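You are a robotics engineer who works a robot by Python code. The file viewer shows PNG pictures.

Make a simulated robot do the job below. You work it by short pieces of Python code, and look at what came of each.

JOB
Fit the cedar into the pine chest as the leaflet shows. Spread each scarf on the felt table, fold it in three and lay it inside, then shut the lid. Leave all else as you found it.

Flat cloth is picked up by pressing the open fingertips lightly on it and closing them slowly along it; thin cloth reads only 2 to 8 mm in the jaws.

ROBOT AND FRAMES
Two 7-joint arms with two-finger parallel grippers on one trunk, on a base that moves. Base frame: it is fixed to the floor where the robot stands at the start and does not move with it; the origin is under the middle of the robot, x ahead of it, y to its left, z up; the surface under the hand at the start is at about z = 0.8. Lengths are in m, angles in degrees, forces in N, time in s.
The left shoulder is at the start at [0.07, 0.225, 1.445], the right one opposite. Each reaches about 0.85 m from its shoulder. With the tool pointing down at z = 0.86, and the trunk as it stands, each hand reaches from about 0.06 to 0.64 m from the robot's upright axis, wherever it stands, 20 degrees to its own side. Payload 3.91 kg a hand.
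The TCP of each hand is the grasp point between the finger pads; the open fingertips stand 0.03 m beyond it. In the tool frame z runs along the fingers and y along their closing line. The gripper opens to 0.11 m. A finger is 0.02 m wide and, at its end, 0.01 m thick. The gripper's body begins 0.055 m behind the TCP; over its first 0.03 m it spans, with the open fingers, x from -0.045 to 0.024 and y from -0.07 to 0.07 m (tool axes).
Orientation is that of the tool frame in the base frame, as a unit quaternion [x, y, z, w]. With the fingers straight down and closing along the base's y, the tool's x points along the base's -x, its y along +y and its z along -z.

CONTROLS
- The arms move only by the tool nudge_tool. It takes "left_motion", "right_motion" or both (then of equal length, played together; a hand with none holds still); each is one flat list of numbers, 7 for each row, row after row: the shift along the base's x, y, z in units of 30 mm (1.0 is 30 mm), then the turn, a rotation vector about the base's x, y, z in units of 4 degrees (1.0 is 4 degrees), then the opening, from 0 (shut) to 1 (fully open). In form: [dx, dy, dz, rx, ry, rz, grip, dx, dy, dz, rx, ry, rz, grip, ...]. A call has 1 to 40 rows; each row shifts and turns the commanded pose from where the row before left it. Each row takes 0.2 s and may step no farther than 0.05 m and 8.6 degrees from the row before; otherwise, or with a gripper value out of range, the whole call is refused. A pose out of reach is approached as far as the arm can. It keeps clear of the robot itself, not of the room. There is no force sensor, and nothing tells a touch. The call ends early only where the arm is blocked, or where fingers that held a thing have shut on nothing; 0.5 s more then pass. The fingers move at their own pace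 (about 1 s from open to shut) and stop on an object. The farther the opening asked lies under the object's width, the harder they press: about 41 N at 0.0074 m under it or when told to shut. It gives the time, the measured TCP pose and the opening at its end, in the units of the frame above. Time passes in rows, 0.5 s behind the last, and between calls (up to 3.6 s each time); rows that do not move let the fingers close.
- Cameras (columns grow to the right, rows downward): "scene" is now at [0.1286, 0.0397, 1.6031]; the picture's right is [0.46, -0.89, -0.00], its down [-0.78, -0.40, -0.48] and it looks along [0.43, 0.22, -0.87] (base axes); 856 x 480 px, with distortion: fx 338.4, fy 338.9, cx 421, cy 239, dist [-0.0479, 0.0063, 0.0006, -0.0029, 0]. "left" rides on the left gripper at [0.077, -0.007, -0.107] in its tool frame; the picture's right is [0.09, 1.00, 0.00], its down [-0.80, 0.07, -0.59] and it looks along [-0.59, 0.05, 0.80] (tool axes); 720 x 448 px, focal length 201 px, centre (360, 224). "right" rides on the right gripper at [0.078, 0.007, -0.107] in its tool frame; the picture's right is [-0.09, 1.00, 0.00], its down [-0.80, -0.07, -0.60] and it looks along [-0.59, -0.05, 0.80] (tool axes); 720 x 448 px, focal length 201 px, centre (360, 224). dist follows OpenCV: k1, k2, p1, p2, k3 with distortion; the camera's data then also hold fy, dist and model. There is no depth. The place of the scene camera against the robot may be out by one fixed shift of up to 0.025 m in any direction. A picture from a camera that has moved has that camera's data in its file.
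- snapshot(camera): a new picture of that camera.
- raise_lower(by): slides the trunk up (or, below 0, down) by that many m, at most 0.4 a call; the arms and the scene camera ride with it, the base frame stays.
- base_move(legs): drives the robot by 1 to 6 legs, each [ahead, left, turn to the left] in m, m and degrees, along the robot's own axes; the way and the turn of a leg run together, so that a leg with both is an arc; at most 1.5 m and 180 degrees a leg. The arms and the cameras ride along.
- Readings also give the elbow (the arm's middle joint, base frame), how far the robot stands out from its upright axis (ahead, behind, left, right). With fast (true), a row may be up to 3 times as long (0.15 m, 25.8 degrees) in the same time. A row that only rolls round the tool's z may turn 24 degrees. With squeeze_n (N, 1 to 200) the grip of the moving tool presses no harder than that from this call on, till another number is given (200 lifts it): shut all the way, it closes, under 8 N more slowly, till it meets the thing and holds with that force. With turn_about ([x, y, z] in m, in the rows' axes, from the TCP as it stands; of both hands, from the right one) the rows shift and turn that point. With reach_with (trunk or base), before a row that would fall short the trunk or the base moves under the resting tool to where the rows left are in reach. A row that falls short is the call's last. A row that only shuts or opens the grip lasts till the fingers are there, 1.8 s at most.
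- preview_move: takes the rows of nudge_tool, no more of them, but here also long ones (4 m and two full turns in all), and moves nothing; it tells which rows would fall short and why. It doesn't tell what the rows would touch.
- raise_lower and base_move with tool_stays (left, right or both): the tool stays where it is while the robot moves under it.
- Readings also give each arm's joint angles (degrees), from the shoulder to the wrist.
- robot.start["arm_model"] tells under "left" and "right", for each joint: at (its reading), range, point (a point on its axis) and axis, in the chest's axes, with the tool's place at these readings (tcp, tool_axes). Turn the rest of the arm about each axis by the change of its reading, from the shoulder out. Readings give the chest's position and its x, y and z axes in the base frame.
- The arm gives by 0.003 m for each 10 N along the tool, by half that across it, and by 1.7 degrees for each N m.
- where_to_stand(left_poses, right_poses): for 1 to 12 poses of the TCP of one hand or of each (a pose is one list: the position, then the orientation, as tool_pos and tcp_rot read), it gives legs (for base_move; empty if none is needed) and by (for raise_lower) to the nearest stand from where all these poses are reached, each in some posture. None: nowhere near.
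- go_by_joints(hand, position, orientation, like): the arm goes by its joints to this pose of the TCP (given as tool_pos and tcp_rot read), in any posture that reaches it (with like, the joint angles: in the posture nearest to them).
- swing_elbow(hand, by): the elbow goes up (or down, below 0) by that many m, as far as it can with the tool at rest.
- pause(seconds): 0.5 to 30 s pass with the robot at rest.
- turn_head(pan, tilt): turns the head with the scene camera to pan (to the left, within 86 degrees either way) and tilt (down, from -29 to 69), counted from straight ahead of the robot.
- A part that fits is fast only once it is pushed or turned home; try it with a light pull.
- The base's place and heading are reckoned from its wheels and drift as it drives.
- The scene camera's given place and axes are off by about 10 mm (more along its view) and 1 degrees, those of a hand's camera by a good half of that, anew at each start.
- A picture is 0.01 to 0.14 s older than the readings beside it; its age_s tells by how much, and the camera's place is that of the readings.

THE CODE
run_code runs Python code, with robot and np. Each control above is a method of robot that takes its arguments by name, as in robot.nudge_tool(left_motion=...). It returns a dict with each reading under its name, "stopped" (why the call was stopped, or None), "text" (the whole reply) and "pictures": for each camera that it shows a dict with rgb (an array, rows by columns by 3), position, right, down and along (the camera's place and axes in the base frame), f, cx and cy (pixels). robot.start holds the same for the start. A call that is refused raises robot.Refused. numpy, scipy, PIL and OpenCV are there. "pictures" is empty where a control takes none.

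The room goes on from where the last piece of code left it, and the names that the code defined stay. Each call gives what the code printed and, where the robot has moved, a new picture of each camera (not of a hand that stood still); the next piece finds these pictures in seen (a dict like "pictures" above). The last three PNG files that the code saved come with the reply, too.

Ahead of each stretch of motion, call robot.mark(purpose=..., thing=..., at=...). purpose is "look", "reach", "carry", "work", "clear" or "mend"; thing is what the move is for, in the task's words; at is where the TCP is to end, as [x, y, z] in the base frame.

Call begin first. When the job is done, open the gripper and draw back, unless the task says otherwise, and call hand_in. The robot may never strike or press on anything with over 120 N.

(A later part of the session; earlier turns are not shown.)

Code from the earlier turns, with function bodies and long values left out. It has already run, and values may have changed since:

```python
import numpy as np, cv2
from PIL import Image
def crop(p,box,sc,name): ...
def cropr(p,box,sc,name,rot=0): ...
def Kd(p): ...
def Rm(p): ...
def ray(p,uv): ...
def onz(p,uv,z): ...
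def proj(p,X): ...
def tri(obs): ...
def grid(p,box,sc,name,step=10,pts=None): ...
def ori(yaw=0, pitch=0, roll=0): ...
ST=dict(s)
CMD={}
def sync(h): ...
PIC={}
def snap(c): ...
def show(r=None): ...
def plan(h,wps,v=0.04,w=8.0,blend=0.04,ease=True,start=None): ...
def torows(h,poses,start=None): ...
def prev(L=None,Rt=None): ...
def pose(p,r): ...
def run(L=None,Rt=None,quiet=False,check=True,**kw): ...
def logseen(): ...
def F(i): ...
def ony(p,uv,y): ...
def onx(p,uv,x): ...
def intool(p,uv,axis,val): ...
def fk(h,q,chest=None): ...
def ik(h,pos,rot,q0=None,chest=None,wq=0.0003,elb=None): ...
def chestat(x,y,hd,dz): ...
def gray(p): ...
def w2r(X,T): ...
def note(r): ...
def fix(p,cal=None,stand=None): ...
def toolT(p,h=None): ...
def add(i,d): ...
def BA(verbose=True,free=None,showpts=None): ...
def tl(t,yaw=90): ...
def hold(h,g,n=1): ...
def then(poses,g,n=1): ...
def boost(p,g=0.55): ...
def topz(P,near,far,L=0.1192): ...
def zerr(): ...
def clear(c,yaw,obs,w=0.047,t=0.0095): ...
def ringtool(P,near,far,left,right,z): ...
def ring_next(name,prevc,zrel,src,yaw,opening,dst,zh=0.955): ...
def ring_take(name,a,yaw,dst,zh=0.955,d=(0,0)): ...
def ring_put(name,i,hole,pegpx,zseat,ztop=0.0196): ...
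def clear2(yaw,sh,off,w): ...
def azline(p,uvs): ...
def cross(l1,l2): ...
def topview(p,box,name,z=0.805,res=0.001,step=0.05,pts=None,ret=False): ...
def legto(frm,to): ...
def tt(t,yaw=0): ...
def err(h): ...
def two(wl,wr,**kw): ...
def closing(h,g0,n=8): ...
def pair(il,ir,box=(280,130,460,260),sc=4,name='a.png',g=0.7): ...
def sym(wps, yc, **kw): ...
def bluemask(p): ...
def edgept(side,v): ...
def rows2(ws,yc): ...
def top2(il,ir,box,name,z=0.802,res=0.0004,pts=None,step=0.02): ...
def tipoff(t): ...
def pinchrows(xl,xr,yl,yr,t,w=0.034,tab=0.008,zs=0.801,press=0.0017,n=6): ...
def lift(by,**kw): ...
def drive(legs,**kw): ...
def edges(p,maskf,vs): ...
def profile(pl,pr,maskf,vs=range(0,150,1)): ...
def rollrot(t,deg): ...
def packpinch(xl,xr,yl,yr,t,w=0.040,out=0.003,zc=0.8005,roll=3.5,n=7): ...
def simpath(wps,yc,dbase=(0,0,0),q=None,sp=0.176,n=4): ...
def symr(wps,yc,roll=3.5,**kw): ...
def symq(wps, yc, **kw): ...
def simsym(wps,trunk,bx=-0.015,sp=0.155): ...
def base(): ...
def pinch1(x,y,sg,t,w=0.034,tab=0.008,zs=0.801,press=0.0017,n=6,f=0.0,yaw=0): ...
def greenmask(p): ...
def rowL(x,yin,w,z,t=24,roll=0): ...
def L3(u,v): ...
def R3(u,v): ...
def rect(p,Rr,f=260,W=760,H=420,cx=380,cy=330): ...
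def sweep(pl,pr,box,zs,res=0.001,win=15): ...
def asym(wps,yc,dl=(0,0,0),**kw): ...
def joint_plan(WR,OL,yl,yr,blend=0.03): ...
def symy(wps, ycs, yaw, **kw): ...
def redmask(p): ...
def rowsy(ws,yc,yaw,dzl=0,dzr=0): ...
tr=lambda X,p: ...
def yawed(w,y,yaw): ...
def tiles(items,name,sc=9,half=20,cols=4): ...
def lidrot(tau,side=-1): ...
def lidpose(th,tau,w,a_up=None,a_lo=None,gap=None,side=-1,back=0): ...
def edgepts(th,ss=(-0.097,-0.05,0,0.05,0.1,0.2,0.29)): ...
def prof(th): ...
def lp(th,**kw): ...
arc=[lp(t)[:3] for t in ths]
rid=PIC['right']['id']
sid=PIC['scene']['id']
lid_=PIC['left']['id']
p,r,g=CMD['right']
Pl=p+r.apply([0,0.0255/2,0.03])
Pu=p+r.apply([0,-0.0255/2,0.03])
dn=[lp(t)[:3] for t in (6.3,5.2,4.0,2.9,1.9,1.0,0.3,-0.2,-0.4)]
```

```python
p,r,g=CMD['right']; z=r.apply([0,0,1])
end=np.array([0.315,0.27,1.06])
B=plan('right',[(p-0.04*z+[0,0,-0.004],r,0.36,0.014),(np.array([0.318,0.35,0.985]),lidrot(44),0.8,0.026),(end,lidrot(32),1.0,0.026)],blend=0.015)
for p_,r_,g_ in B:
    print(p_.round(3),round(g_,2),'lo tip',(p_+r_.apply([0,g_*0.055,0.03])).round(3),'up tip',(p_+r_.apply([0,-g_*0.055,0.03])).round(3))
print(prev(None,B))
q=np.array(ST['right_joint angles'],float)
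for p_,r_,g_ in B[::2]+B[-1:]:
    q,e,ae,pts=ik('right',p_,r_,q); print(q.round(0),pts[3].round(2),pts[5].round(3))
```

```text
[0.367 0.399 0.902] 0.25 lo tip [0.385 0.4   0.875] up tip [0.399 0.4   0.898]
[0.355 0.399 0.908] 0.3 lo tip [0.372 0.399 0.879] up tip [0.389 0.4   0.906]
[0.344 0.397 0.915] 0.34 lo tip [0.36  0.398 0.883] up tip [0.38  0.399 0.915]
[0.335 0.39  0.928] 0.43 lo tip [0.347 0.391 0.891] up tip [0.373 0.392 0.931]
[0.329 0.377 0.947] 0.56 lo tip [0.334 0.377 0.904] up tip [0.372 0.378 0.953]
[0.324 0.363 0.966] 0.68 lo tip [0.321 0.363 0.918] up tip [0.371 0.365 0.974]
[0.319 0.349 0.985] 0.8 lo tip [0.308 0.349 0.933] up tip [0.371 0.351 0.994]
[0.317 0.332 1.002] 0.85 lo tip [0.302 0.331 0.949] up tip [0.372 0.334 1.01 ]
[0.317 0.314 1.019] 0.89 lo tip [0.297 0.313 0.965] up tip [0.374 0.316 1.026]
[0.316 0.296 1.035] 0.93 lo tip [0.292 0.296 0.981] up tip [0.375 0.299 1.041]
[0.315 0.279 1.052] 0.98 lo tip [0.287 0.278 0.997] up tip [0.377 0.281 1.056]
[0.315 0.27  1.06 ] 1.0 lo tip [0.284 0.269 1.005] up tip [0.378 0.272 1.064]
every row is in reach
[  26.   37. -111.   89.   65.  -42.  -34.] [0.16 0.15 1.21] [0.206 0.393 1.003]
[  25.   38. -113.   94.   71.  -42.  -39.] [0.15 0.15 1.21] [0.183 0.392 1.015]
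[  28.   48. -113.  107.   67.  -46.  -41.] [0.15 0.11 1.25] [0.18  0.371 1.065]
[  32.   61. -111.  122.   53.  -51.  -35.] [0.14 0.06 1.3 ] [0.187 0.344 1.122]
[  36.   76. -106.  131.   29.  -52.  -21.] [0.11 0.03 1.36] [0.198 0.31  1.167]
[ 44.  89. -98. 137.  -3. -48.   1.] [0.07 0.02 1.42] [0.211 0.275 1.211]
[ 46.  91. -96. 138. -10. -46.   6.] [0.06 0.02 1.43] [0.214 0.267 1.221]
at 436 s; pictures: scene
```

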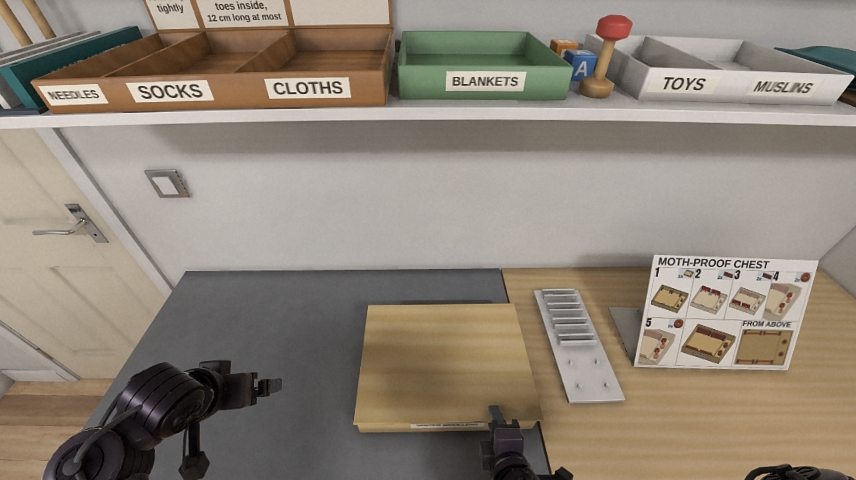

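```python
end=np.array([0.34,0.27,1.055])
B=plan('right',[(p-0.04*z+[0,0,-0.004],r,0.36,0.014),(np.array([0.325,0.35,0.985]),lidrot(46),0.8,0.026),(end,lidrot(34),1.0,0.026)],blend=0.015)
robot.mark(purpose='clear',thing='the lid',at=[float(x) for x in end])
run(None,B)
for c in('scene','right','left'): snap(c)
grid(F('scene'),(320,250,680,470),4,'a.png',0)
```

```text
stopped: None | t 439.3 | base [-0.0167, 0.543, 0.7] trunk [-0.937, 0.003] out [0.43, 0.26, 0.39, 0.59]
left [0.3601, 0.8596, 1.0617] [-0.069, 0.968, 0.019, 0.241] w 0.1098 err mm [ 0.1 -0.4  1.7] deg [0.2 0.1 0.2] j [-17.7, -9.5, 32.0, 127.5, -58.6, -74.5, 35.2] elb [-0.028, 0.726, 1.153]
right [0.3387, 0.2708, 1.055] [0.688, -0.665, 0.2, -0.211] w 0.1077 err mm [-1.3  0.8  0. ] deg [0.3 0.2 0. ] j [46.6, 88.3, -96.1, 135.1, -9.4, -45.5, 6.2] elb [0.075, 0.017, 1.42]
pics {'scene': 235, 'right': 236, 'left': 237}
at 439 s; pictures: scene, right, a.png
```

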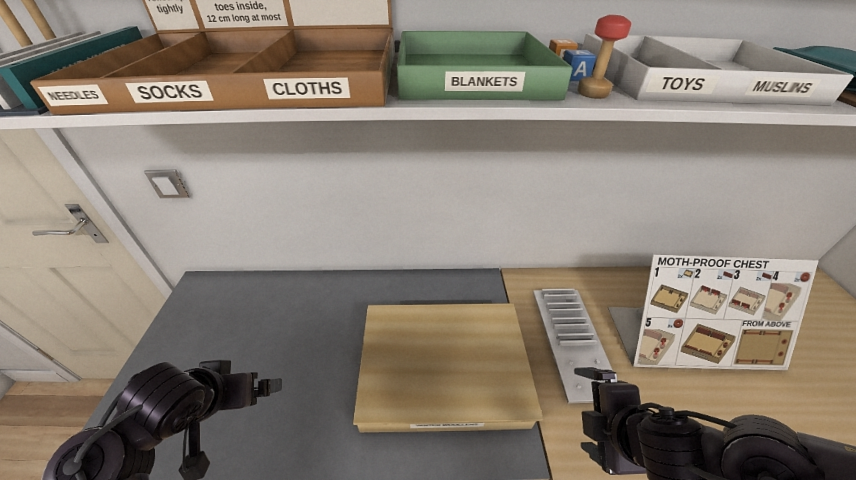

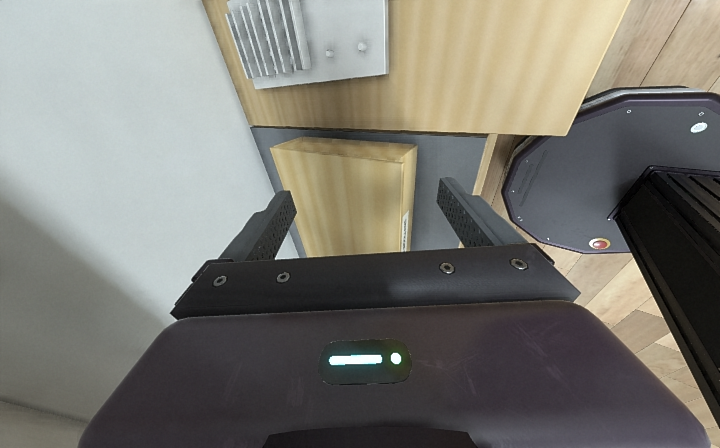

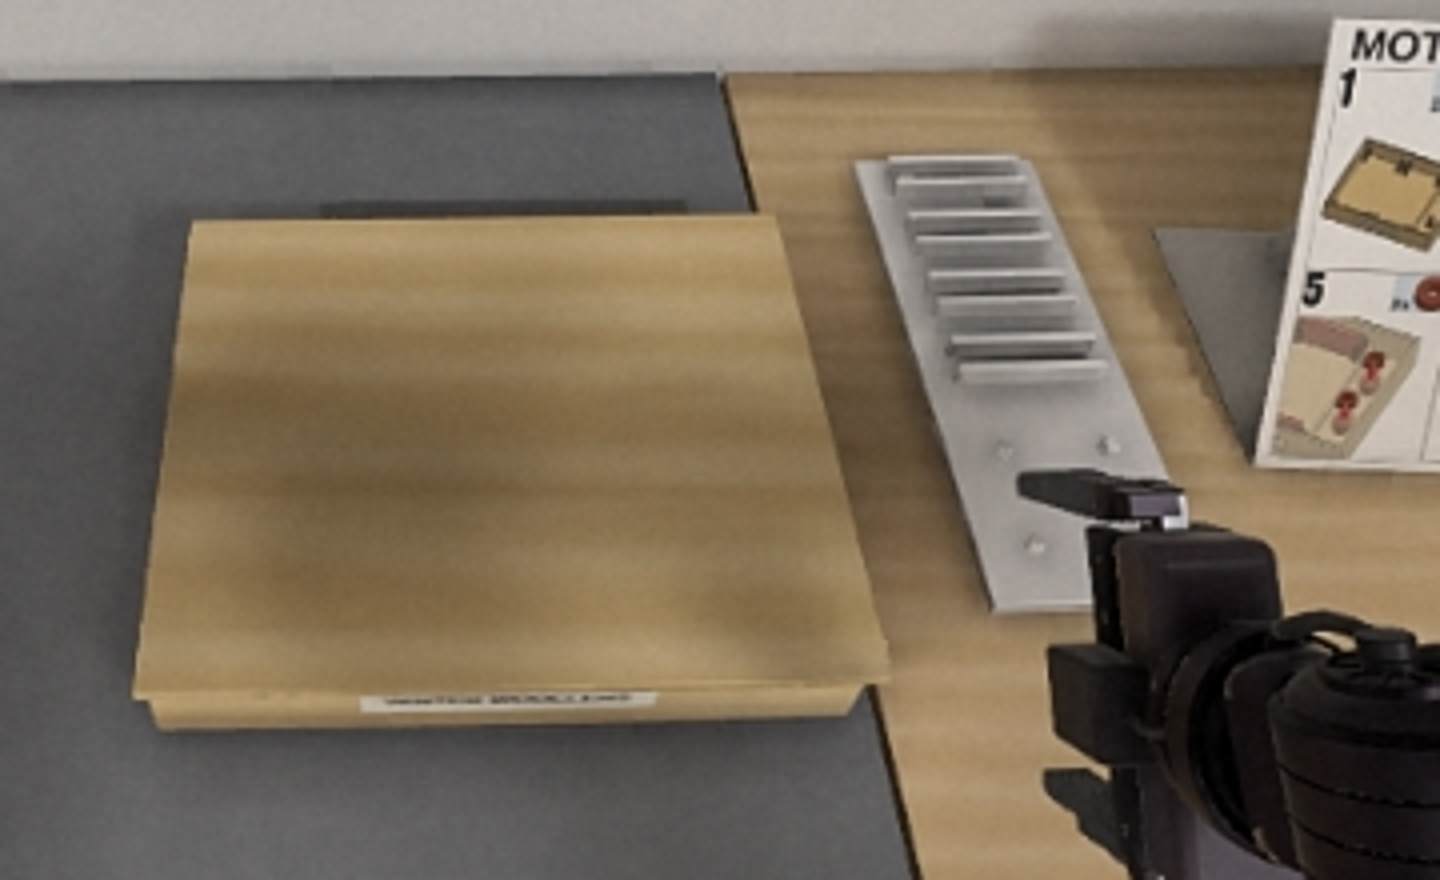

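Request:
hand_in()

```text
Handed in.
```

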